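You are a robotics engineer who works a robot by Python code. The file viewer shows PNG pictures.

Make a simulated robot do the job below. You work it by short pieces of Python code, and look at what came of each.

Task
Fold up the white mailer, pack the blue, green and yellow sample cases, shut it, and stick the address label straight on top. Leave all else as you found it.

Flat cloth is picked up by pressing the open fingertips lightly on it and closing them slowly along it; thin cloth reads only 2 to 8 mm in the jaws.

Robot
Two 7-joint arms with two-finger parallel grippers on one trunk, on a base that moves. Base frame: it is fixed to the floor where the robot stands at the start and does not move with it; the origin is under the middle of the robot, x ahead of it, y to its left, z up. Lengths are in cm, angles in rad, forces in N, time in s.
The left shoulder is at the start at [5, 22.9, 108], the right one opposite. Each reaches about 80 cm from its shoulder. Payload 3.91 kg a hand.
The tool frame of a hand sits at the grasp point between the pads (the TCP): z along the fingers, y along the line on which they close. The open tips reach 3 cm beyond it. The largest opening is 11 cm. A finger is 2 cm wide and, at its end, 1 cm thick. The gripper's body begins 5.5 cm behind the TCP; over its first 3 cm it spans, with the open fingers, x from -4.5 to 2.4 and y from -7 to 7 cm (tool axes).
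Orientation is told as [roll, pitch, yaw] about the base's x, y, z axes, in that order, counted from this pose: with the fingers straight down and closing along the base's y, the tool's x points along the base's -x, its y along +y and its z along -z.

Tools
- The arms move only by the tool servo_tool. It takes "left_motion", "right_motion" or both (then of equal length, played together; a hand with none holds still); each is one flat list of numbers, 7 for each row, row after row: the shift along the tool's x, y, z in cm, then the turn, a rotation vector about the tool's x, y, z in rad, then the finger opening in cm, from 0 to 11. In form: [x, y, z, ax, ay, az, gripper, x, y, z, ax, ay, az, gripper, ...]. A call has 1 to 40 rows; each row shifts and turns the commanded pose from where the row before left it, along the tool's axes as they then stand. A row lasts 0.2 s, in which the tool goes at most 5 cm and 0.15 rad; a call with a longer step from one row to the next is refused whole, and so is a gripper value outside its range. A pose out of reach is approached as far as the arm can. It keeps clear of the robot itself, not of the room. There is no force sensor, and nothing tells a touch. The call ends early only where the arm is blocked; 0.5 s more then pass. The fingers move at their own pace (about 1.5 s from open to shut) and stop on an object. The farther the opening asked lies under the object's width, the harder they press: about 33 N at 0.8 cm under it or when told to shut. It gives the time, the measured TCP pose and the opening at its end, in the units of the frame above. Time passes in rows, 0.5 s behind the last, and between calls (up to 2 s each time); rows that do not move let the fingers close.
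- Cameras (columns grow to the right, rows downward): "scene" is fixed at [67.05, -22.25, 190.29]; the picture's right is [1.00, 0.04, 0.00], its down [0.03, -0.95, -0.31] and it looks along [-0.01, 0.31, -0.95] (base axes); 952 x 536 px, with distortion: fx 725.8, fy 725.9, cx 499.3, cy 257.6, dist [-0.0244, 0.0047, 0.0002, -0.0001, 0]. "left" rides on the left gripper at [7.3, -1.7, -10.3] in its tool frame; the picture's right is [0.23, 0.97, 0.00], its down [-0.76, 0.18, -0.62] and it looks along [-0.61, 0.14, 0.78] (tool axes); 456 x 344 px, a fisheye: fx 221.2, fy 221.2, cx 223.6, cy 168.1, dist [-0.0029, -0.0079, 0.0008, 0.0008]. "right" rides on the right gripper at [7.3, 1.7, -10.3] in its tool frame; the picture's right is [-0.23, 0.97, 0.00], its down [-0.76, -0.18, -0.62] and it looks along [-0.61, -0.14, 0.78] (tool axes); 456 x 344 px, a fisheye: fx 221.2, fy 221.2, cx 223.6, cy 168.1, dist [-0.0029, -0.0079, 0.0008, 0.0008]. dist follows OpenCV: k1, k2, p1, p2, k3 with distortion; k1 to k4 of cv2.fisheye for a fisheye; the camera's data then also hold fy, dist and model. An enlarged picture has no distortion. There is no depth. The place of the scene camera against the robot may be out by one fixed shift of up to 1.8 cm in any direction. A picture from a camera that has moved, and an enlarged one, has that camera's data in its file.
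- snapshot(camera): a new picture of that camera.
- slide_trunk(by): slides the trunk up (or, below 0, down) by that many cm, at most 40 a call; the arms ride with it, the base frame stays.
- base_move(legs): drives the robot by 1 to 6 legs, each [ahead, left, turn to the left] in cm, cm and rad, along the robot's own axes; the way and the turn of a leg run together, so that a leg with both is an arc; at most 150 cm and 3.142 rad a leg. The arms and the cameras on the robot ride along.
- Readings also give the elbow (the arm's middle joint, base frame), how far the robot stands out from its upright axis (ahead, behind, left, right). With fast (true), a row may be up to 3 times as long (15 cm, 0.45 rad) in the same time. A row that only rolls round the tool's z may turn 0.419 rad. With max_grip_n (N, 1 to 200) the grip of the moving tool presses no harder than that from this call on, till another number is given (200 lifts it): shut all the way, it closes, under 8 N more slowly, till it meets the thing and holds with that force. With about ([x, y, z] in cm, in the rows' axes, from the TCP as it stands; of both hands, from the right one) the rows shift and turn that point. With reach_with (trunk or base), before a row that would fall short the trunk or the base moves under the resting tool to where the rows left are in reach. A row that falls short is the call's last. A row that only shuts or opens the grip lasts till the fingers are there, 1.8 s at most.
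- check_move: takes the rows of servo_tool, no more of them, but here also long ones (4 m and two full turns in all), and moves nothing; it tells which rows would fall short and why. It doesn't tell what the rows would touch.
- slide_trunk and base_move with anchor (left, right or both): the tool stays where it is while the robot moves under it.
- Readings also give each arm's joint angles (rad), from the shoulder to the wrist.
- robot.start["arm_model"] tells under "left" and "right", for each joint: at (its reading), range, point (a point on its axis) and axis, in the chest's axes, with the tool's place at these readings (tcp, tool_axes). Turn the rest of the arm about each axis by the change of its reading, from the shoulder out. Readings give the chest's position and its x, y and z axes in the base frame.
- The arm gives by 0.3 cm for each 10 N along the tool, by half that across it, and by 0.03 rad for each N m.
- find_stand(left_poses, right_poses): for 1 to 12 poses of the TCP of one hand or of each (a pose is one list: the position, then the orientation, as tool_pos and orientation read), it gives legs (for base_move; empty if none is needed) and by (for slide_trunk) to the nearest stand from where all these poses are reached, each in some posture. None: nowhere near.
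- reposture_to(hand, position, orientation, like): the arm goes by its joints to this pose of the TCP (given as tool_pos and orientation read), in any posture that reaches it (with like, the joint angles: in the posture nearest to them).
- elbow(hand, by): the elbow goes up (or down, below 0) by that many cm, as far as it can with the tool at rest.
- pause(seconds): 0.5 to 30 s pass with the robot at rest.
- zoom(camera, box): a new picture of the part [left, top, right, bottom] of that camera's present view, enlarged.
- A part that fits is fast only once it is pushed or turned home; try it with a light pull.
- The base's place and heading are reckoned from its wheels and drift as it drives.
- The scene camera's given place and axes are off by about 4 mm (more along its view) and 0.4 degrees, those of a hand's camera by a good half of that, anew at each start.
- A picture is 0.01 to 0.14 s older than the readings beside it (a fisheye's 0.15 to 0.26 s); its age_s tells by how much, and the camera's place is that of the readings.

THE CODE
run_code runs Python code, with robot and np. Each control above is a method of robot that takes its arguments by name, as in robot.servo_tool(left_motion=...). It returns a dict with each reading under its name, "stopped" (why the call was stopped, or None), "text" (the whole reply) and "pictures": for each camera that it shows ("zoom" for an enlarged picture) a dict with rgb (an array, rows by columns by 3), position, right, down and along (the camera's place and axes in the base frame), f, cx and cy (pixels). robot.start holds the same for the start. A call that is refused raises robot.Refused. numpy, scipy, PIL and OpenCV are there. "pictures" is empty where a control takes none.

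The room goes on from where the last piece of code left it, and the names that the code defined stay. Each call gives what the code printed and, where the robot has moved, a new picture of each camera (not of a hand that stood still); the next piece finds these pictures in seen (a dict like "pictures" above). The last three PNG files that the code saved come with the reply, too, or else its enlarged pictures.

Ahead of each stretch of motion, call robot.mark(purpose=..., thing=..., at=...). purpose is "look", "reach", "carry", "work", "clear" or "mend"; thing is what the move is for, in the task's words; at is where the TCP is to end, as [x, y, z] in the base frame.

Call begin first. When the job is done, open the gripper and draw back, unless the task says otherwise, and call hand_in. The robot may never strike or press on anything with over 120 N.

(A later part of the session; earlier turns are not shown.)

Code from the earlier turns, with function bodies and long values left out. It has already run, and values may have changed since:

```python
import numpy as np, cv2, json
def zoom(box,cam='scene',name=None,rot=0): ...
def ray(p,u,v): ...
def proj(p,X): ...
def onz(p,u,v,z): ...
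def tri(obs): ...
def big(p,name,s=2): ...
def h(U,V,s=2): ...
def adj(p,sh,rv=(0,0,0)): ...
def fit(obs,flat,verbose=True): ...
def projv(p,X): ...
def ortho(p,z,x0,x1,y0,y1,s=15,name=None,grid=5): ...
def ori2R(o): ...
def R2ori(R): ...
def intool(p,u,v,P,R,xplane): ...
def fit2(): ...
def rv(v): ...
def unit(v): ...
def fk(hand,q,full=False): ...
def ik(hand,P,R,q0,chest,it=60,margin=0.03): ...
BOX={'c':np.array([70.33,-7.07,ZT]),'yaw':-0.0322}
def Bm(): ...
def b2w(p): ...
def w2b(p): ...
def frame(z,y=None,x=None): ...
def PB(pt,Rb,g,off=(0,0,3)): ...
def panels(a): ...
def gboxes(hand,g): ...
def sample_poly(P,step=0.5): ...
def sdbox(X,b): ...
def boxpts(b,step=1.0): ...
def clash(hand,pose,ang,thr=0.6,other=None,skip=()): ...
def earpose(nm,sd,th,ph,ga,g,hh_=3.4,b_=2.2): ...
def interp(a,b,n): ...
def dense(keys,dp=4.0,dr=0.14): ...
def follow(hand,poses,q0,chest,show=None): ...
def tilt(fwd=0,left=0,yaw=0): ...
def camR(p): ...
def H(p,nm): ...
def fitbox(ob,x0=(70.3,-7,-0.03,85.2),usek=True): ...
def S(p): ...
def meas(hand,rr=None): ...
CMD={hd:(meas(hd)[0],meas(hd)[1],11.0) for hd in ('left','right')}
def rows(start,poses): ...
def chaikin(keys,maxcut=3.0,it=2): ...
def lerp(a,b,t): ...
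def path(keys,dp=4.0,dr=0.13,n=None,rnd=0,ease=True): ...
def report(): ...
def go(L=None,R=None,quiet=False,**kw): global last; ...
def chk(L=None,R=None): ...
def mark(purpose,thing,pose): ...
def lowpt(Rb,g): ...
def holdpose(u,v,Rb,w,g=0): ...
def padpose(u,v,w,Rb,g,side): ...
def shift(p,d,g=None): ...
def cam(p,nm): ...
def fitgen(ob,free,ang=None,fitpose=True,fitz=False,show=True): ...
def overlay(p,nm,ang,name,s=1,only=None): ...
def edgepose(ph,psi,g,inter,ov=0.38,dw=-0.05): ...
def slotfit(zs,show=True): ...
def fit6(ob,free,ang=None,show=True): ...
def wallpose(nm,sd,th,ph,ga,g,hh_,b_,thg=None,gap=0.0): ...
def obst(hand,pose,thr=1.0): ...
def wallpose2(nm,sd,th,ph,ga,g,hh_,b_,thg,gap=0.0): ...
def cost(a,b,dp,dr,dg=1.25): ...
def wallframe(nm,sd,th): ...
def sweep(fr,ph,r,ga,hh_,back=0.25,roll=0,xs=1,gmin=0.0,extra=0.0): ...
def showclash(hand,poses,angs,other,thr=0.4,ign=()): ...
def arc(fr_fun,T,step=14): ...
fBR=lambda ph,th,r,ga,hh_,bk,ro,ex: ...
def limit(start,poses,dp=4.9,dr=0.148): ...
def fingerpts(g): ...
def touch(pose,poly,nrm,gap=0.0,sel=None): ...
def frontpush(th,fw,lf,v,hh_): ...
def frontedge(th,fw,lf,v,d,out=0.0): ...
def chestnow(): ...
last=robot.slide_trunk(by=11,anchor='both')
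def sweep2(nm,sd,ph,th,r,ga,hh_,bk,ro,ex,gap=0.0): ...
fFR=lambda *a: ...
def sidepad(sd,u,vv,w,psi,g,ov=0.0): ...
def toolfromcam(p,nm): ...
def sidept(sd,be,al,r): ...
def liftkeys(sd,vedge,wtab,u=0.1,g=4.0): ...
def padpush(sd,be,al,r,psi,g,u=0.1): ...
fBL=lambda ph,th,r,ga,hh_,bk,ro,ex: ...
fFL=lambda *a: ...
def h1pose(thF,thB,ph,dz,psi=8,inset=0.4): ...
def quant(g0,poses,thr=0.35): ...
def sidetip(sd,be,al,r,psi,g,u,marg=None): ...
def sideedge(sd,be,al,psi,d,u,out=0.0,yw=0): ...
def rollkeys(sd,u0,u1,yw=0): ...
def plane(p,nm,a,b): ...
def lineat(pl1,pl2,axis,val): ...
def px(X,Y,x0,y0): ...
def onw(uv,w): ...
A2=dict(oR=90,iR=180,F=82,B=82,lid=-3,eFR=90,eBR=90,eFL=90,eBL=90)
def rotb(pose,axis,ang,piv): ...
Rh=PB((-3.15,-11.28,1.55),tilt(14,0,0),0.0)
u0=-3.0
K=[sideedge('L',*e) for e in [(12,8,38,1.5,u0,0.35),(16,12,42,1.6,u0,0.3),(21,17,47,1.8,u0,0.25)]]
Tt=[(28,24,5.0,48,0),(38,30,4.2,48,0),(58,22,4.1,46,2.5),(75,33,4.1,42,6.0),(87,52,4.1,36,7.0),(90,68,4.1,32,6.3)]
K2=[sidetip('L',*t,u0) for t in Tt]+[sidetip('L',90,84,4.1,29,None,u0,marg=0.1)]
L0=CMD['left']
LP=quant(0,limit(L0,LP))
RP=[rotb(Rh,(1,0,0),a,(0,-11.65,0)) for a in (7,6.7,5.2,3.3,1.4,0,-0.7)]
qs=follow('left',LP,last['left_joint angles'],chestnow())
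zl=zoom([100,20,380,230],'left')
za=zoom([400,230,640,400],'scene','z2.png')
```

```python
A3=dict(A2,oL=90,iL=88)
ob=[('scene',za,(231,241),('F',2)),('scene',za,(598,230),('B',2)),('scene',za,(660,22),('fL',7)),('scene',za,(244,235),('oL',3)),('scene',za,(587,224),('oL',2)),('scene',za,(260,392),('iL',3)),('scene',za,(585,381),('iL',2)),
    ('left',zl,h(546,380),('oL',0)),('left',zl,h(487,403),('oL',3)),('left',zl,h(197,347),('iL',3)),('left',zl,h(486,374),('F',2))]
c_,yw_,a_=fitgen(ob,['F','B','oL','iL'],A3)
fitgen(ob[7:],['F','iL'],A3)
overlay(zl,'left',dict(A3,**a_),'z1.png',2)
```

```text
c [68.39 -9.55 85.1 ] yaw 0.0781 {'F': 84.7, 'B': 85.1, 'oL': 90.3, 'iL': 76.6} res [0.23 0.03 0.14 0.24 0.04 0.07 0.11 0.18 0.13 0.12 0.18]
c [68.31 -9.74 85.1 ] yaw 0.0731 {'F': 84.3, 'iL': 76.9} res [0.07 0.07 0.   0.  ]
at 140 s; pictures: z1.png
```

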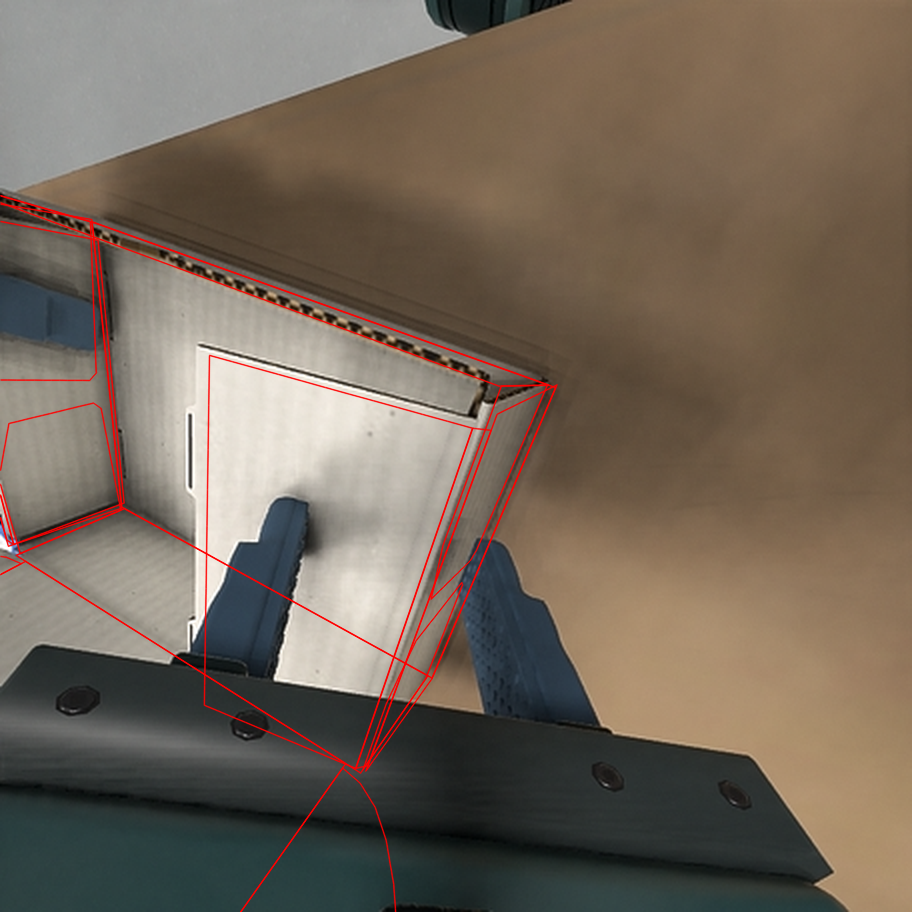

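```python
BOX['c']=np.array([68.35,-9.65,85.1]); BOX['yaw']=0.075
A2.update(F=85,B=85.2)
spec=[(100,4.1,28,1),(120,4.2,25,3),(138,4.5,19,6),(152,4.9,12,9),(165,5.3,4,12)]
K=[]
for a,r_,ps,fw in spec:
    k=sidetip('L',90,a,r_,ps,None,u0,marg=0.0); t=w2b(k[0]+3*k[1][:,2]); K.append(shift(rotb(k,(0,1,0),-fw,t),(0,-0.1,0)))
Lsq=PB((u0,11.47,1.5),tilt(14,-4,0),1.05)
K.append(Lsq)
for k,a in zip(K,[s[0] for s in spec]+[180]): print(a,w2b(k[0]+3*k[1][:,2]),'g%.2f'%k[2],clash('left',k,dict(A2,oL=90,iL=a),thr=0.3,other=CMD['right'],skip=('eFL',)))
LP=quant(CMD['left'][2],path([CMD['left']]+K,dp=0.9,dr=0.07))+[Lsq]
print(len(LP),[round(float(p[2]),2) for p in LP]); chk(LP)
mark('work','white mailer: left inner side wall',Lsq)
r=go(LP,None)
z=zoom([180,85,270,175],'left','z1.png'); big(z,'z1.png',2)
zr=zoom([330,80,456,230],'right'); big(zr,'z2.png',2)
za=zoom([420,270,600,370],'scene','z3.png')
```

```text
100 [-3.    9.26  5.8 ] g5.18 [('tip+', 'oL', -0.11), ('tip-', 'iL', -0.0)]
120 [-3.    9.42  4.55] g4.70 [('tip+', 'oL', -0.06), ('tip-', 'iL', 0.04)]
138 [-3.    9.7   3.56] g3.90 [('tip+', 'oL', -0.09), ('tip-', 'iL', 0.03)]
152 [-3.   10.04  2.81] g3.08 [('tip+', 'oL', -0.11), ('tip-', 'iL', 0.03)]
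165 [-3.   10.5   2.18] g2.11 [('tip+', 'oL', -0.11), ('root+', 'oL', 0.09), ('root+', 'sL', 0.24), ('tip-', 'iL', 0.07)]
180 [-3.   11.47  1.5 ] g1.05 [('tip+', 'oL', 0.14), ('root+', 'oL', -0.07), ('root+', 'sL', -0.07), ('tip-', 'iL', -0.05), ('root-', 'iL', 0.14)]
13 [5.11, 5.11, 5.11, 4.36, 3.9, 3.48, 3.07, 2.63, 2.19, 1.7, 1.05, 1.05, 1.05]
left 13 every row is in reach
left tip(box) [-2.66 10.7   2.82] err(box) [ 0.35 -0.6   1.34] rot err [-55.   2.  -7.] g 2.08 q [ 1.46  0.6  -1.8   2.15 -2.05  1.42 -1.44]
right tip(box) [ -3.19 -11.08   1.65] err(box) [-0.05 -0.11  0.1 ] rot err [ 4.  3. -1.] g 0.88 q [ 1.18  0.7  -1.53  2.13 -2.18  1.51 -1.78]
t 142.9 stopped None chest [26.5, -9.11, 118.92]
at 143 s; pictures: scene, left, z1.png, z2.png, z3.png
```

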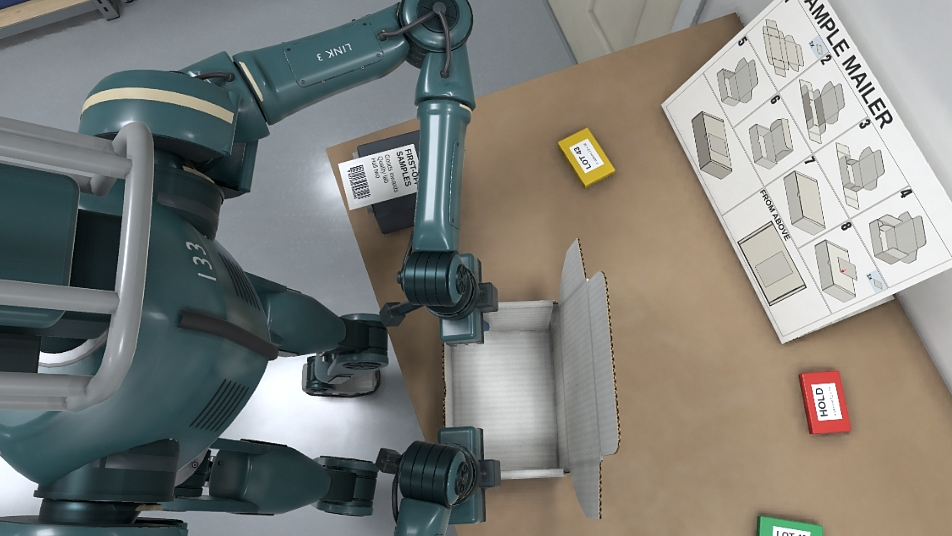

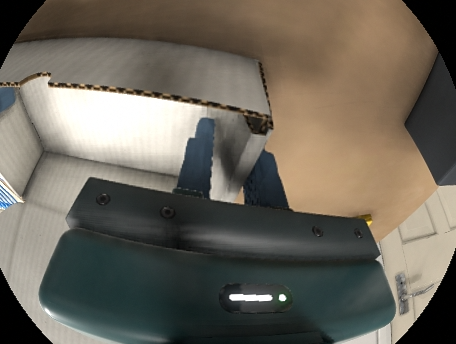

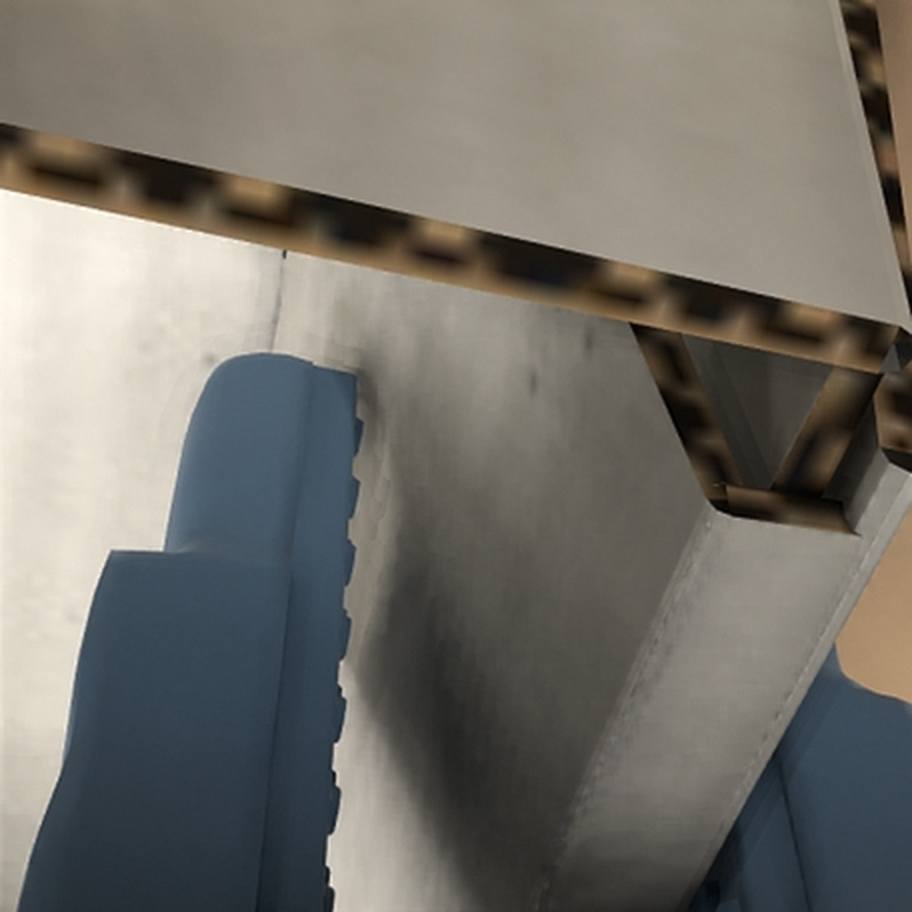

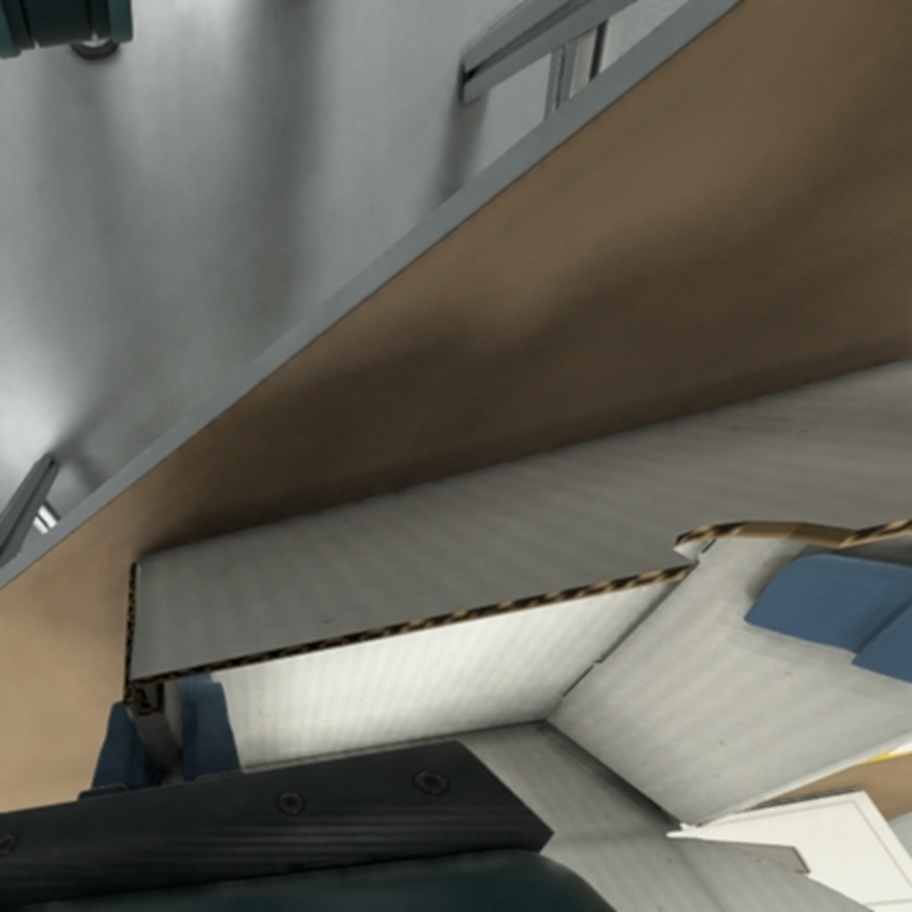

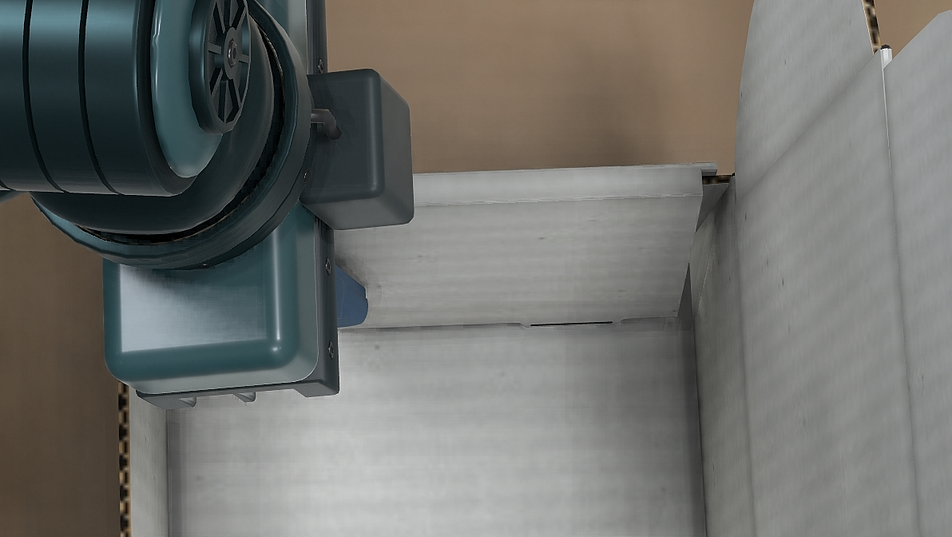

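```python
Lsq=PB((u0+0.2,11.4,3.0),tilt(14,-4.5,0),0.7)
mark('mend','white mailer: left inner side wall',Lsq)
r=go([PB((u0+0.1,11.0,2.3),tilt(14,-3,0),1.6),PB((u0+0.2,11.0,3.0),tilt(14,-3,0),1.6),PB((u0+0.2,11.25,3.1),tilt(14,-4,0),1.1),Lsq,Lsq],None)
z=zoom([180,85,280,185],'left','z1.png'); big(z,'z1.png',2)
za=zoom([420,270,600,370],'scene','z3.png')
```

```text
left tip(box) [-2.59 11.27  3.18] err(box) [ 0.22 -0.01  0.19] rot err [-38.   0.  -7.] g 1.49 q [ 1.48  0.6  -1.8   2.15 -2.03  1.45 -1.44]
right tip(box) [ -3.36 -10.94   1.6 ] err(box) [-0.22  0.02  0.05] rot err [11.  3. -3.] g 0.88 q [ 1.18  0.7  -1.52  2.13 -2.17  1.5  -1.78]
t 144.3 stopped None chest [26.53, -9.03, 118.93]
at 144 s; pictures: scene, left, z1.png, z3.png
```

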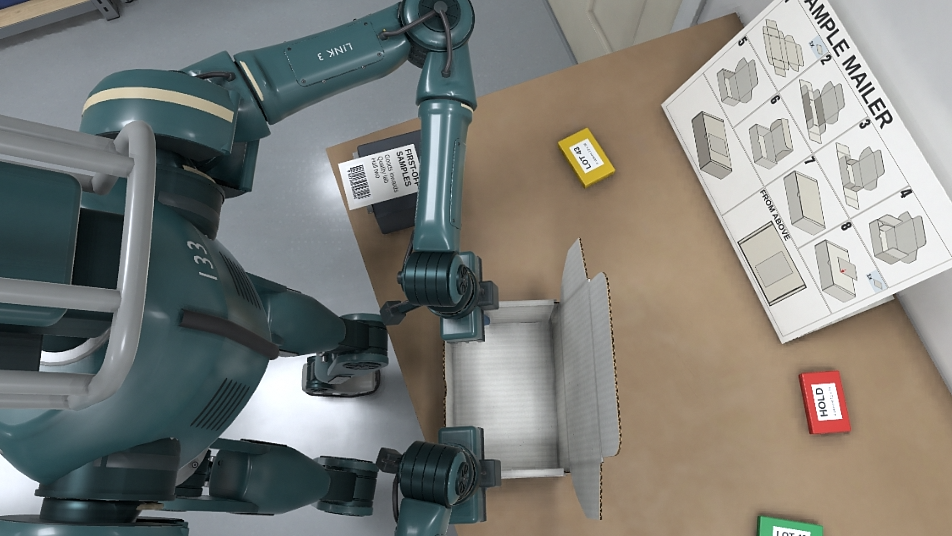

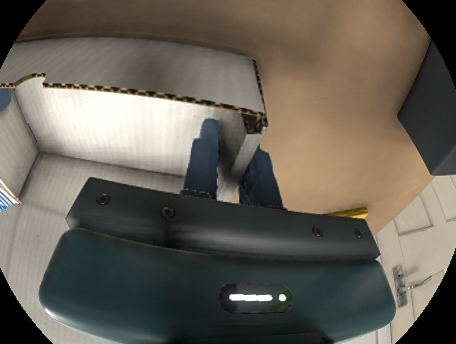

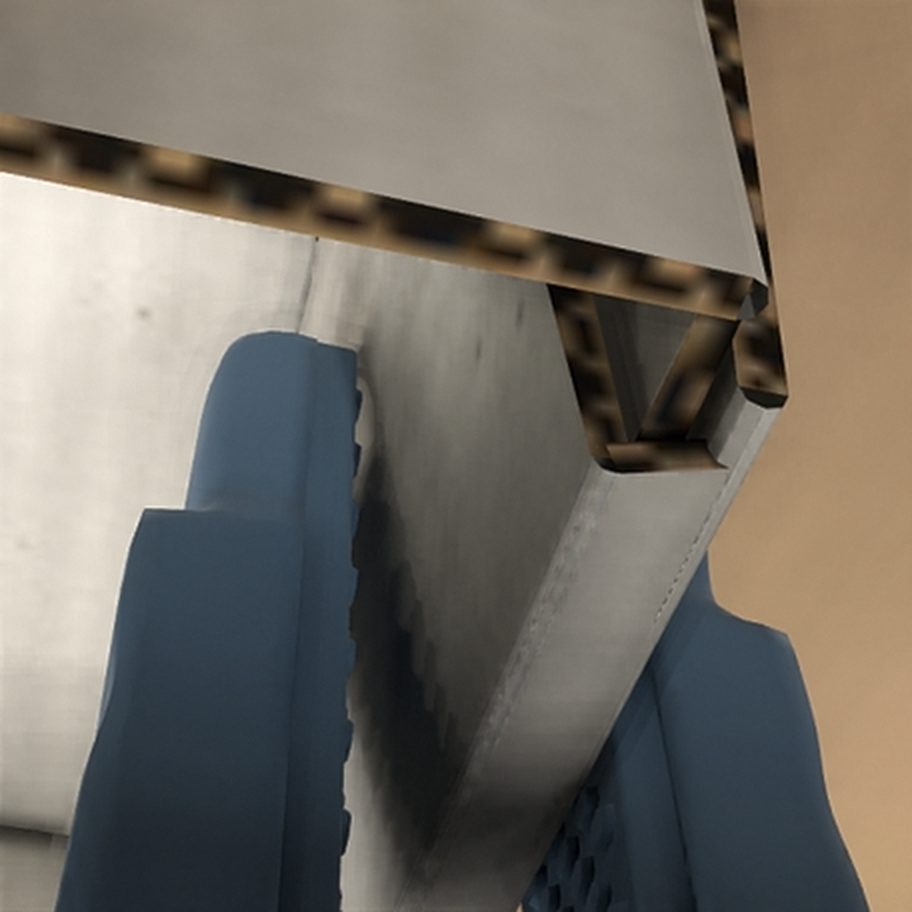

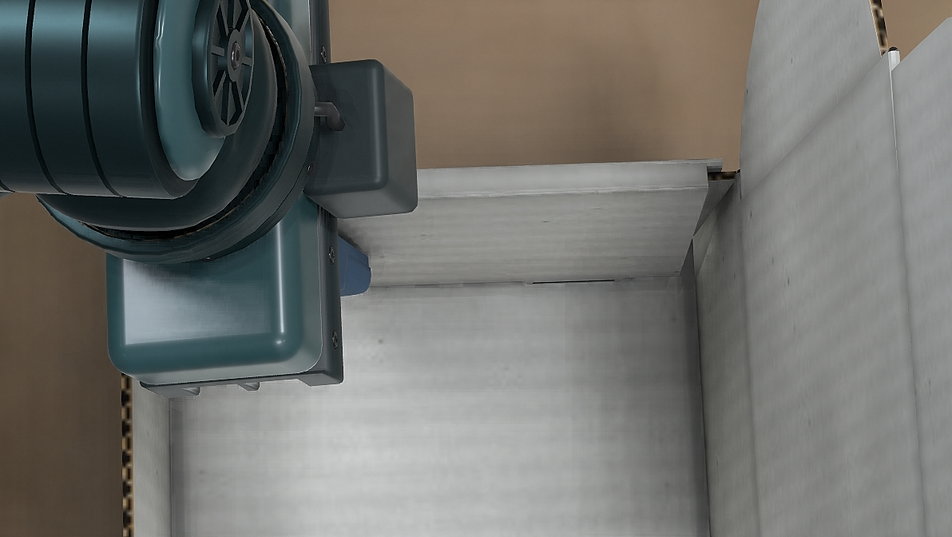

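```python
T_=lambda v,w,ln,g: PB((-3.55,v,w),tilt(14,-ln,0),g,off=(0,0,0))
P=[T_(10.95,5.9,4,2.4),T_(10.8,5.7,5,3.0),T_(10.8,4.8,6.5,3.0),T_(10.8,4.15,7,3.0),T_(10.8,4.15,7,3.0),T_(11.0,4.25,7,2.2),T_(11.2,4.35,7,1.4),T_(11.35,4.4,7,0.3),T_(11.35,4.4,7,0.3),T_(11.35,4.4,7,0.3)]
mark('mend','white mailer: left inner side wall',P[-1])
r=go(P,None)
z=zoom([180,85,280,185],'left','z1.png'); big(z,'z1.png',2)
za=zoom([480,280,580,340],'scene','z3.png')
```

```text
left tip(box) [-2.81 11.64  1.77] err(box) [0.01 0.05 0.27] rot err [-36.  -5. -10.] g 1.22 q [ 1.46  0.57 -1.84  2.13 -2.07  1.46 -1.43]
right tip(box) [ -3.19 -11.06   1.64] err(box) [-0.04 -0.11  0.09] rot err [12.  5. -6.] g 0.88 q [ 1.18  0.7  -1.52  2.13 -2.17  1.5  -1.78]
t 146.4 stopped None chest [26.53, -9.03, 118.93]
at 146 s; pictures: scene, left, z1.png, z3.png
```

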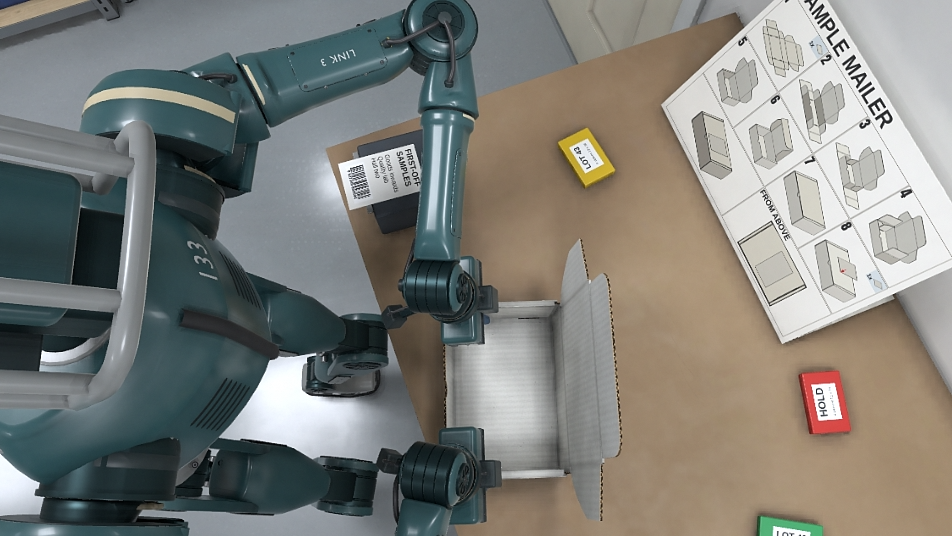

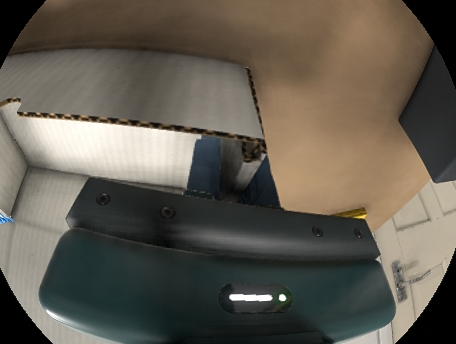

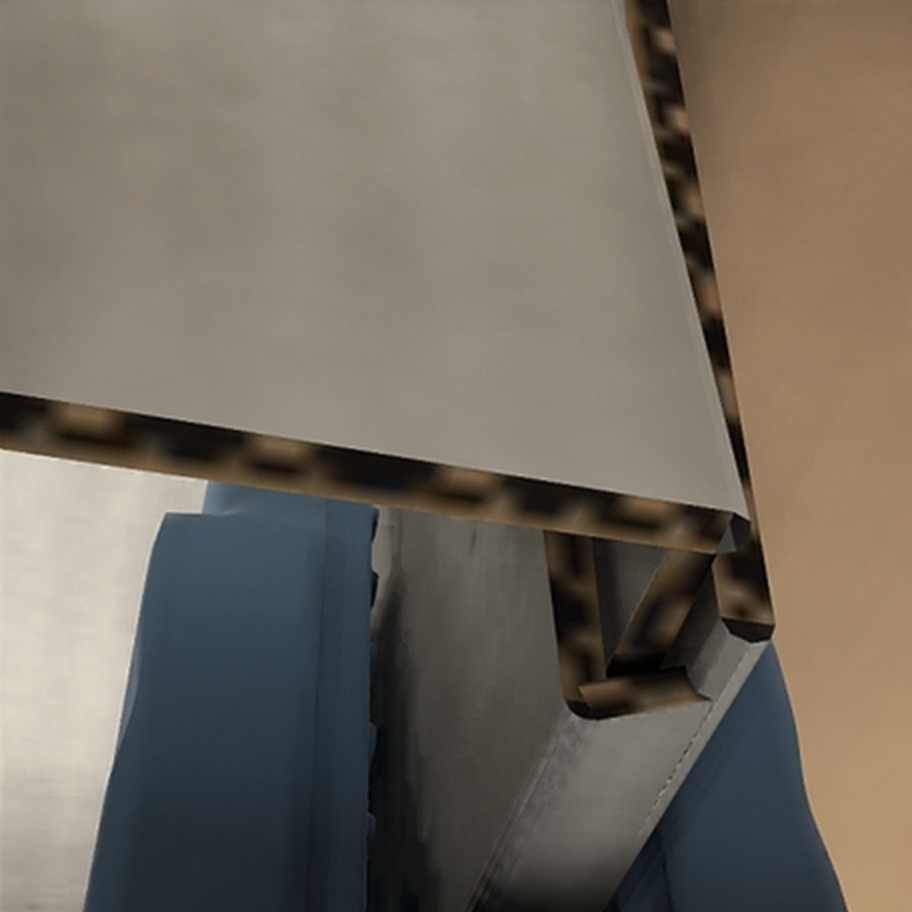

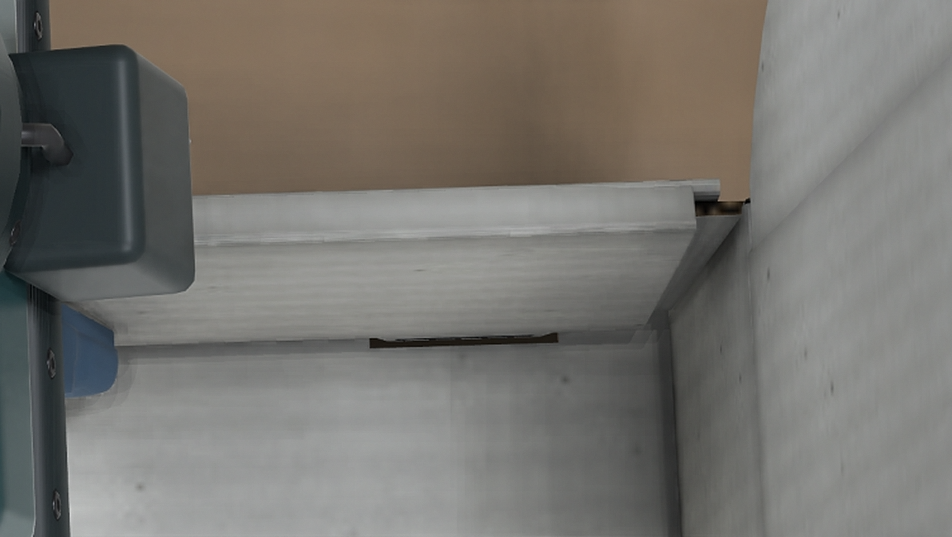

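```python
A3=dict(A2,oL=90,iL=180)
R0_=CMD['right']
RR=tilt(4,-47,-6)
Rpre=PB((3.6,10.6,8.7),RR,0)
Rc=PB((3.6,11.35,7.6),RR,0)
print(clash('right',Rc,A3,thr=0.8,other=meas('left')))
Ro=PB((-3.2,-11.05,1.7),tilt(14,0,0),2.4)
Rk_=[Ro,PB((-3.6,-11.05,5.5),tilt(13,-1,0),2.4),PB((-3.4,-11.0,9.6),tilt(11,-6,-1),2.4),PB((0.5,-2,11.0),tilt(7,-30,-4),0),PB((3.3,7,10.2),tilt(4,-46,-6),0),Rpre]
RP=[(R0_[0],R0_[1],1.7),Ro]+limit(Ro,path(Rk_,dp=3.6,rnd=1))
for p in RP: print(w2b(p[0]+3*p[1][:,2]),'g%.1f'%p[2],clash('right',p,A3,thr=0.45,other=meas('left')))
chk(None,RP+[Rc,shift(Rc,(0,0,-2))])
qs=follow('right',RP+[Rc],last['right_joint angles'],chestnow()); print(qs[:,7].max(),qs[-1])
```

```text
[('tip+', 'eBL', 0.49), ('tip-', 'eBL', 0.27), ('tip+', 'oL', 0.27), ('tip-', 'oL', 0.23), ('tip+', 'sL', 0.23), ('tip-', 'sL', -0.16), ('tip+', 'iL', 0.29), ('tip-', 'iL', -0.16), ('cam', 'left:body', 1.87), ('cam', 'left:wrist', 0.79)]
[ -3.14 -10.99   1.55] g1.7 [('tip-', 'eFR', 0.4), ('root-', 'eFR', 0.37), ('tip-', 'oR', 0.14), ('root-', 'oR', 0.1), ('root-', 'sR', 0.1)]
[ -3.2  -11.05   1.7 ] g2.4 []
[ -3.4  -11.05   3.63] g2.4 []
[ -3.53 -11.03   6.85] g2.4 []
[ -3.04 -10.13   9.48] g2.2 []
[-2.02 -7.8  10.03] g1.6 []
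[-0.97 -5.37 10.41] g0.9 []
[ 0.08 -2.89 10.78] g0.3 []
[ 1.16  0.14 10.79] g0.0 []
[ 2.17  3.41 10.5 ] g0.0 []
[ 3.12  6.64 10.13] g0.0 []
[3.49 9.25 9.26] g0.0 []
[ 3.6 10.6  8.7] g0.0 [('cam', 'left:wrist', 1.39)]
right 15 every row is in reach
5.134144340573882e-05 [ 1.17  0.37 -1.41  1.62 -1.57  0.85 -2.05  0.  ]
at 146 s; pictures: scene
```

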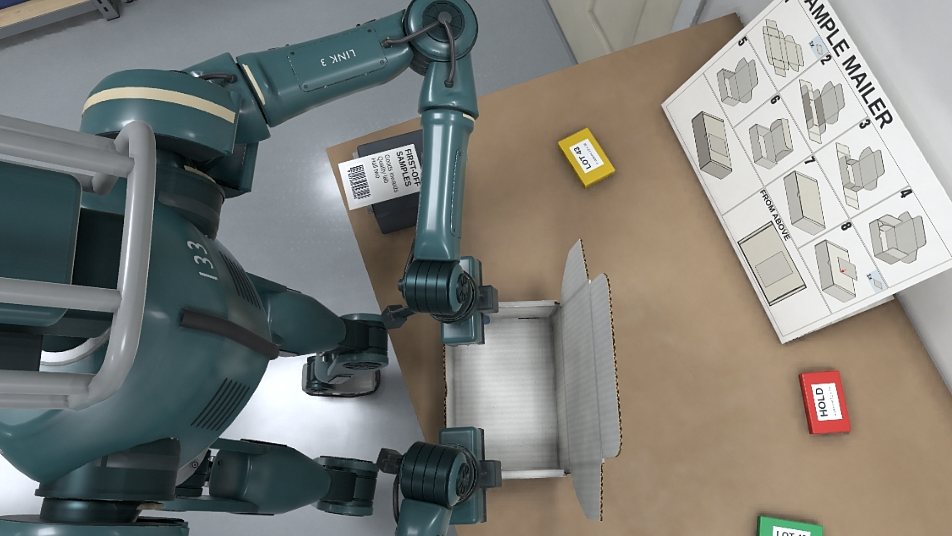

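```python
RR=tilt(4,-50,0)
Rpre=PB((3.5,10.7,8.6),RR,0); Rc=PB((3.5,11.35,7.5),RR,0)
print([c for c in clash('right',Rc,A3,thr=0.8,other=meas('left')) if not c[0].startswith('tip')])
Rk_=[Ro,PB((-3.6,-11.05,5.5),tilt(13,-1,0),2.4),PB((-3.4,-11.0,9.6),tilt(11,-6,0),2.4),PB((0.5,-2,11.0),tilt(7,-32,0),0),PB((3.3,7,10.2),tilt(4,-49,0),0),Rpre]
RP=[(R0_[0],R0_[1],1.7),Ro]+limit(Ro,path(Rk_,dp=3.6,rnd=1))
print([clash('right',p,A3,thr=0.45,other=meas('left')) for p in RP[1:]])
mark('reach','white mailer: top of the left side wall',Rpre)
r=go(None,quant(0.88,RP))
zr=zoom([150,60,330,240],'right'); big(zr,'z2.png',2)
za=zoom([480,280,580,340],'scene','z3.png')
```

```text
[('cam', 'left:body', 1.83)]
[[], [], [], [], [], [], [], [], [], [], [], []]
left tip(box) [-2.62 11.61  1.92] err(box) [0.19 0.02 0.42] rot err [-39.  -8. -11.] g 1.14 q [ 1.46  0.57 -1.83  2.13 -2.07  1.46 -1.43]
right tip(box) [ 3.39 10.52  8.9 ] err(box) [-0.1  -0.19  0.29] rot err [1. 6. 0.] g 0.0 q [ 1.02  0.38 -1.21  1.65 -1.63  0.96 -2.19]
t 149.7 stopped None chest [26.48, -9.02, 118.93]
at 150 s; pictures: scene, right, z2.png, z3.png
```

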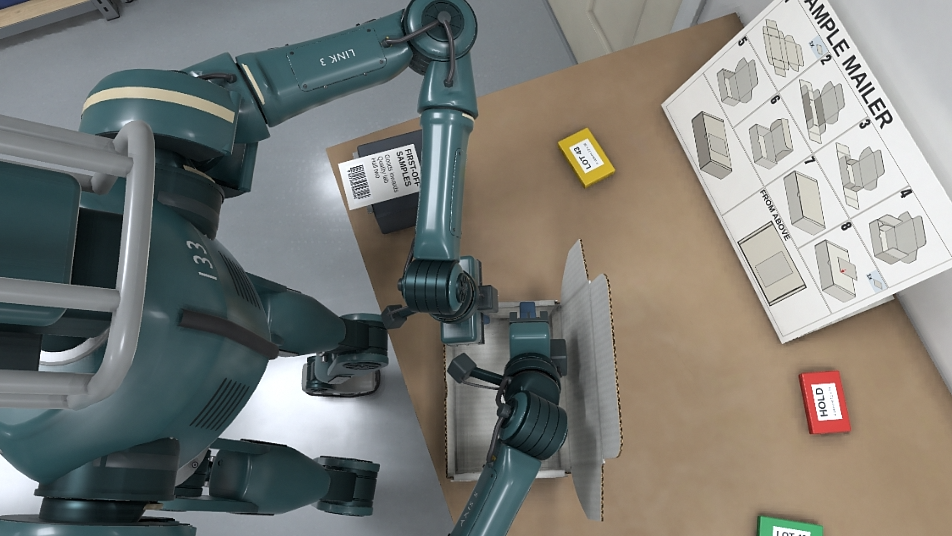

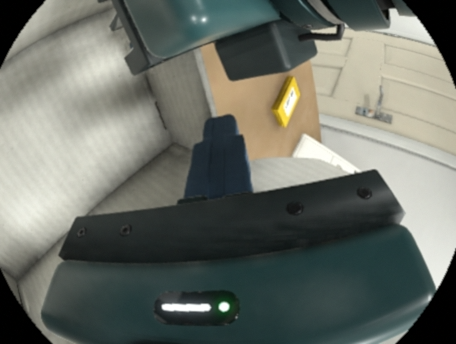

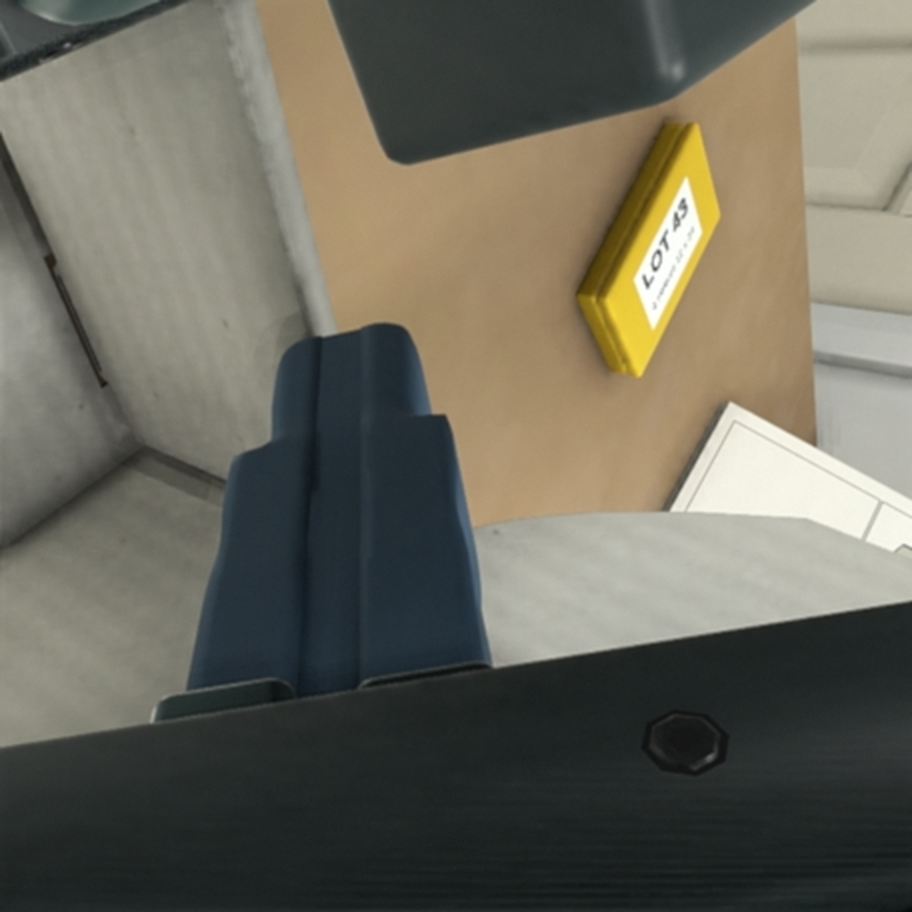

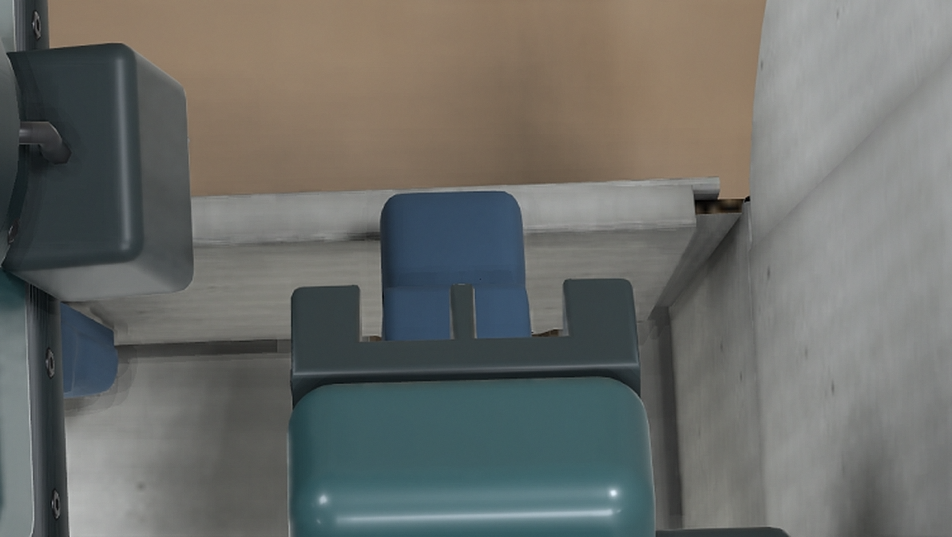

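```python
pR_=plane(zr,'right',h(224,20),h(312,325)); pS=plane(za,'scene',(200,242),(690,229))
print([lineat(pR_,pS,0,u) for u in (0,3.5,6)])
m=meas('right'); tipc=m[0]+3*m[1][:,2]
print(w2b(tipc),proj(cam(zr,'right'),tipc+m[1][:,0]),proj(cam(za,'scene'),tipc+m[1][:,1]*0.75),proj(cam(za,'scene'),tipc))
```

```text
[array([-0.  , 11.2 ,  7.12]), array([ 3.5 , 11.09,  7.32]), array([ 6.  , 11.02,  7.46])]
[ 3.39 10.52  8.9 ] [176.88 161.11] [437.62 206.58] [438.7  246.92]
at 150 s; pictures: none, as the robot has not moved
```

```python
RPp=[PB(x,RR,0) for x in [(3.5,11.3,8.0),(3.5,11.38,7.4),(3.5,11.38,6.9),(3.5,11.38,6.5),(3.5,11.38,6.15),(3.5,11.38,5.9),(3.5,11.38,5.75),(3.5,11.38,5.75)]]
L0=CMD['left']; L1=T_(11.4,4.3,4.2,1.12); L2=T_(11.4,3.9,4.2,1.12)
mark('work','white mailer: press the top of the left side wall down',RPp[-1])
r=go([L0,L0,lerp(L0,L1,0.5)[:2]+(0.3,),L1,L1,lerp(L1,L2,0.5),L2,L2],RPp)
print('click' in r['text'].lower())
z=zoom([180,85,280,185],'left','z1.png'); big(z,'z1.png',2)
zr=zoom([130,70,250,190],'right'); big(zr,'z2.png',2)
zr2=zoom([140,95,190,145],'right'); big(zr2,'z3.png',2)
```

```text
left tip(box) [-2.77 11.75  1.39] err(box) [0.04 0.14 0.39] rot err [ 2. -4. -3.] g 1.33 q [ 1.45  0.58 -1.84  2.13 -2.08  1.45 -1.43]
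right tip(box) [ 3.46 11.11  7.02] err(box) [-0.04 -0.31  1.22] rot err [20.  0. -0.] g 0.0 q [ 0.99  0.36 -1.22  1.61 -1.64  0.92 -2.24]
t 151.5 stopped None chest [26.43, -9.03, 118.88]
False
at 152 s; pictures: scene, right, left, z1.png, z2.png, z3.png
```

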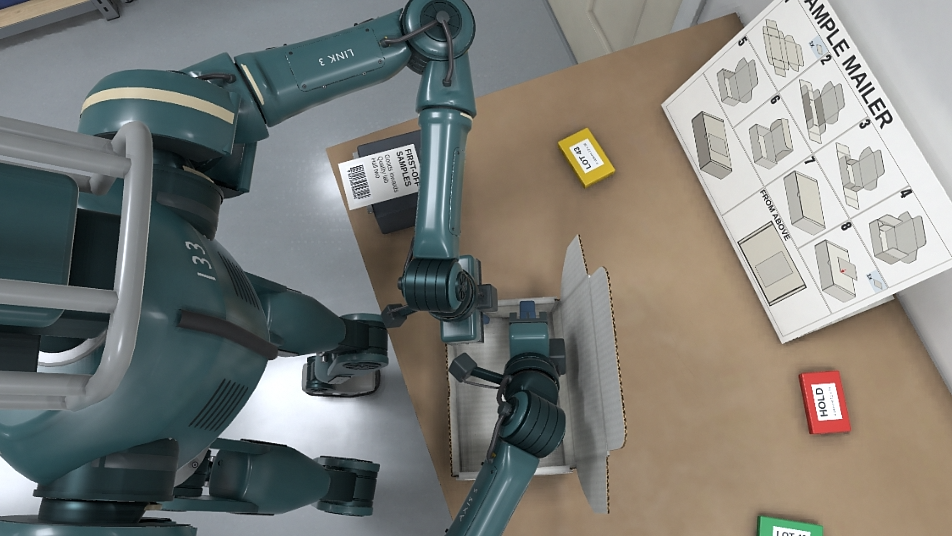

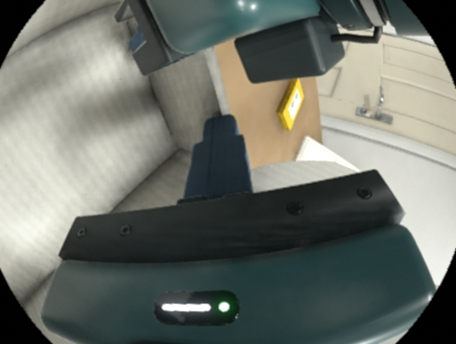

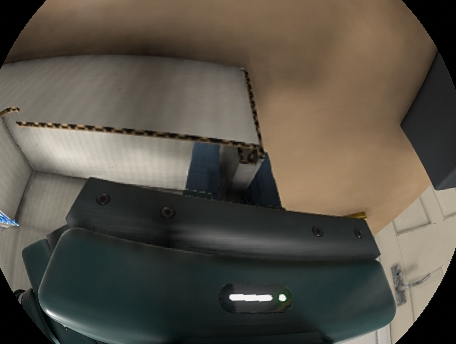

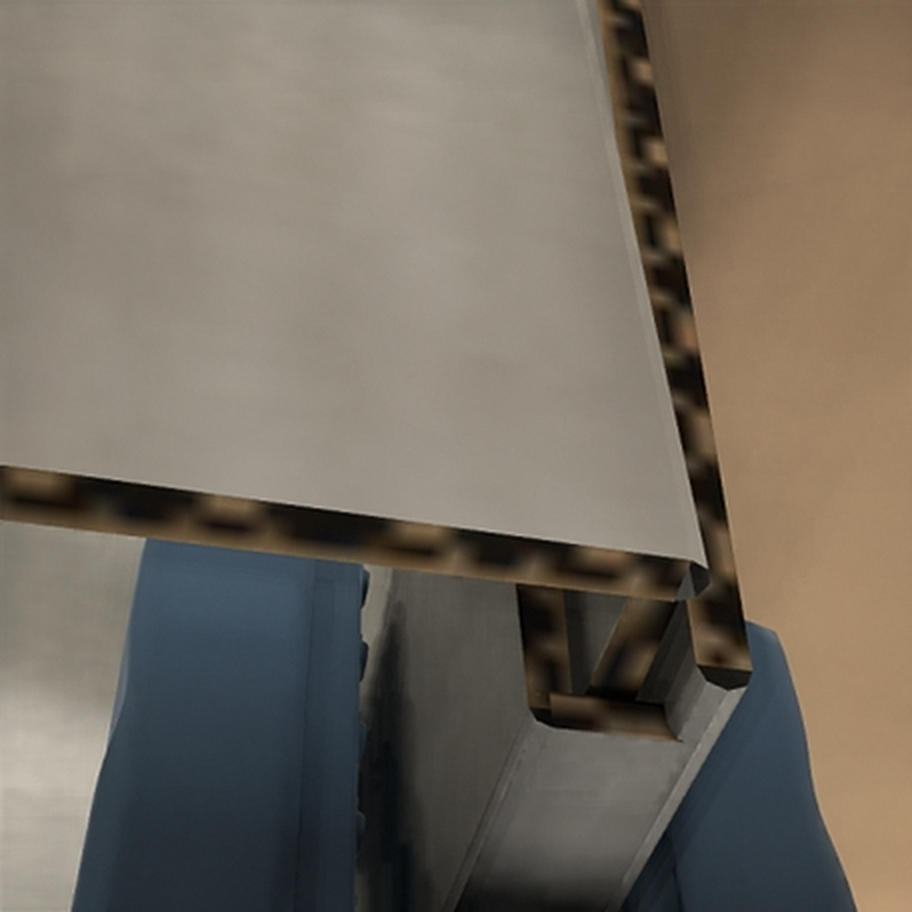

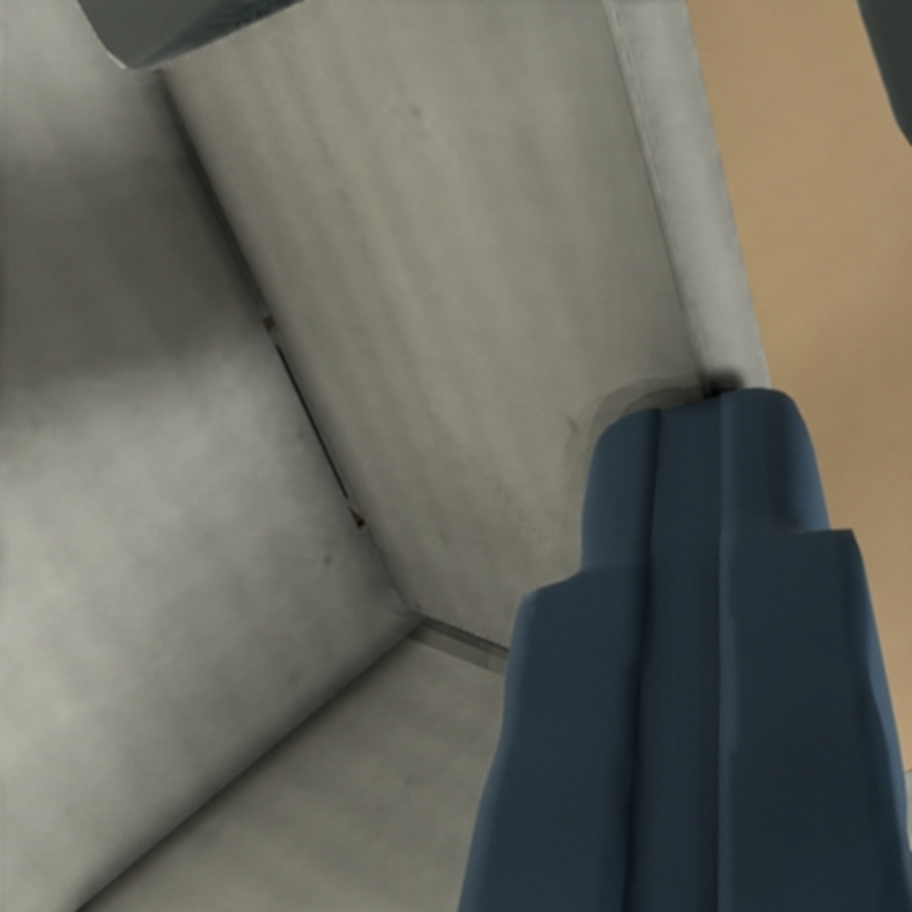

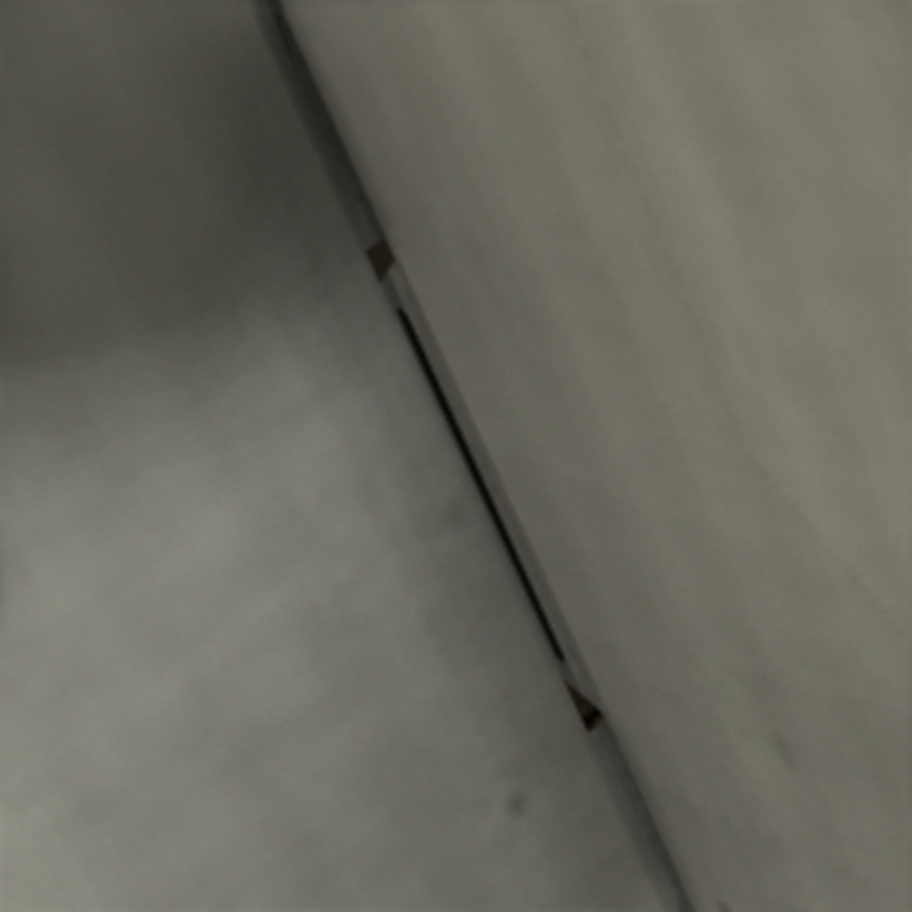

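```python
za=zoom([430,225,670,360],'scene','z1.png')
zb_=zoom([430,395,670,530],'scene','z2.png')
zy=zoom([540,115,640,200],'scene','z3.png')
```

```text
at 152 s; pictures: z1.png, z2.png, z3.png
```

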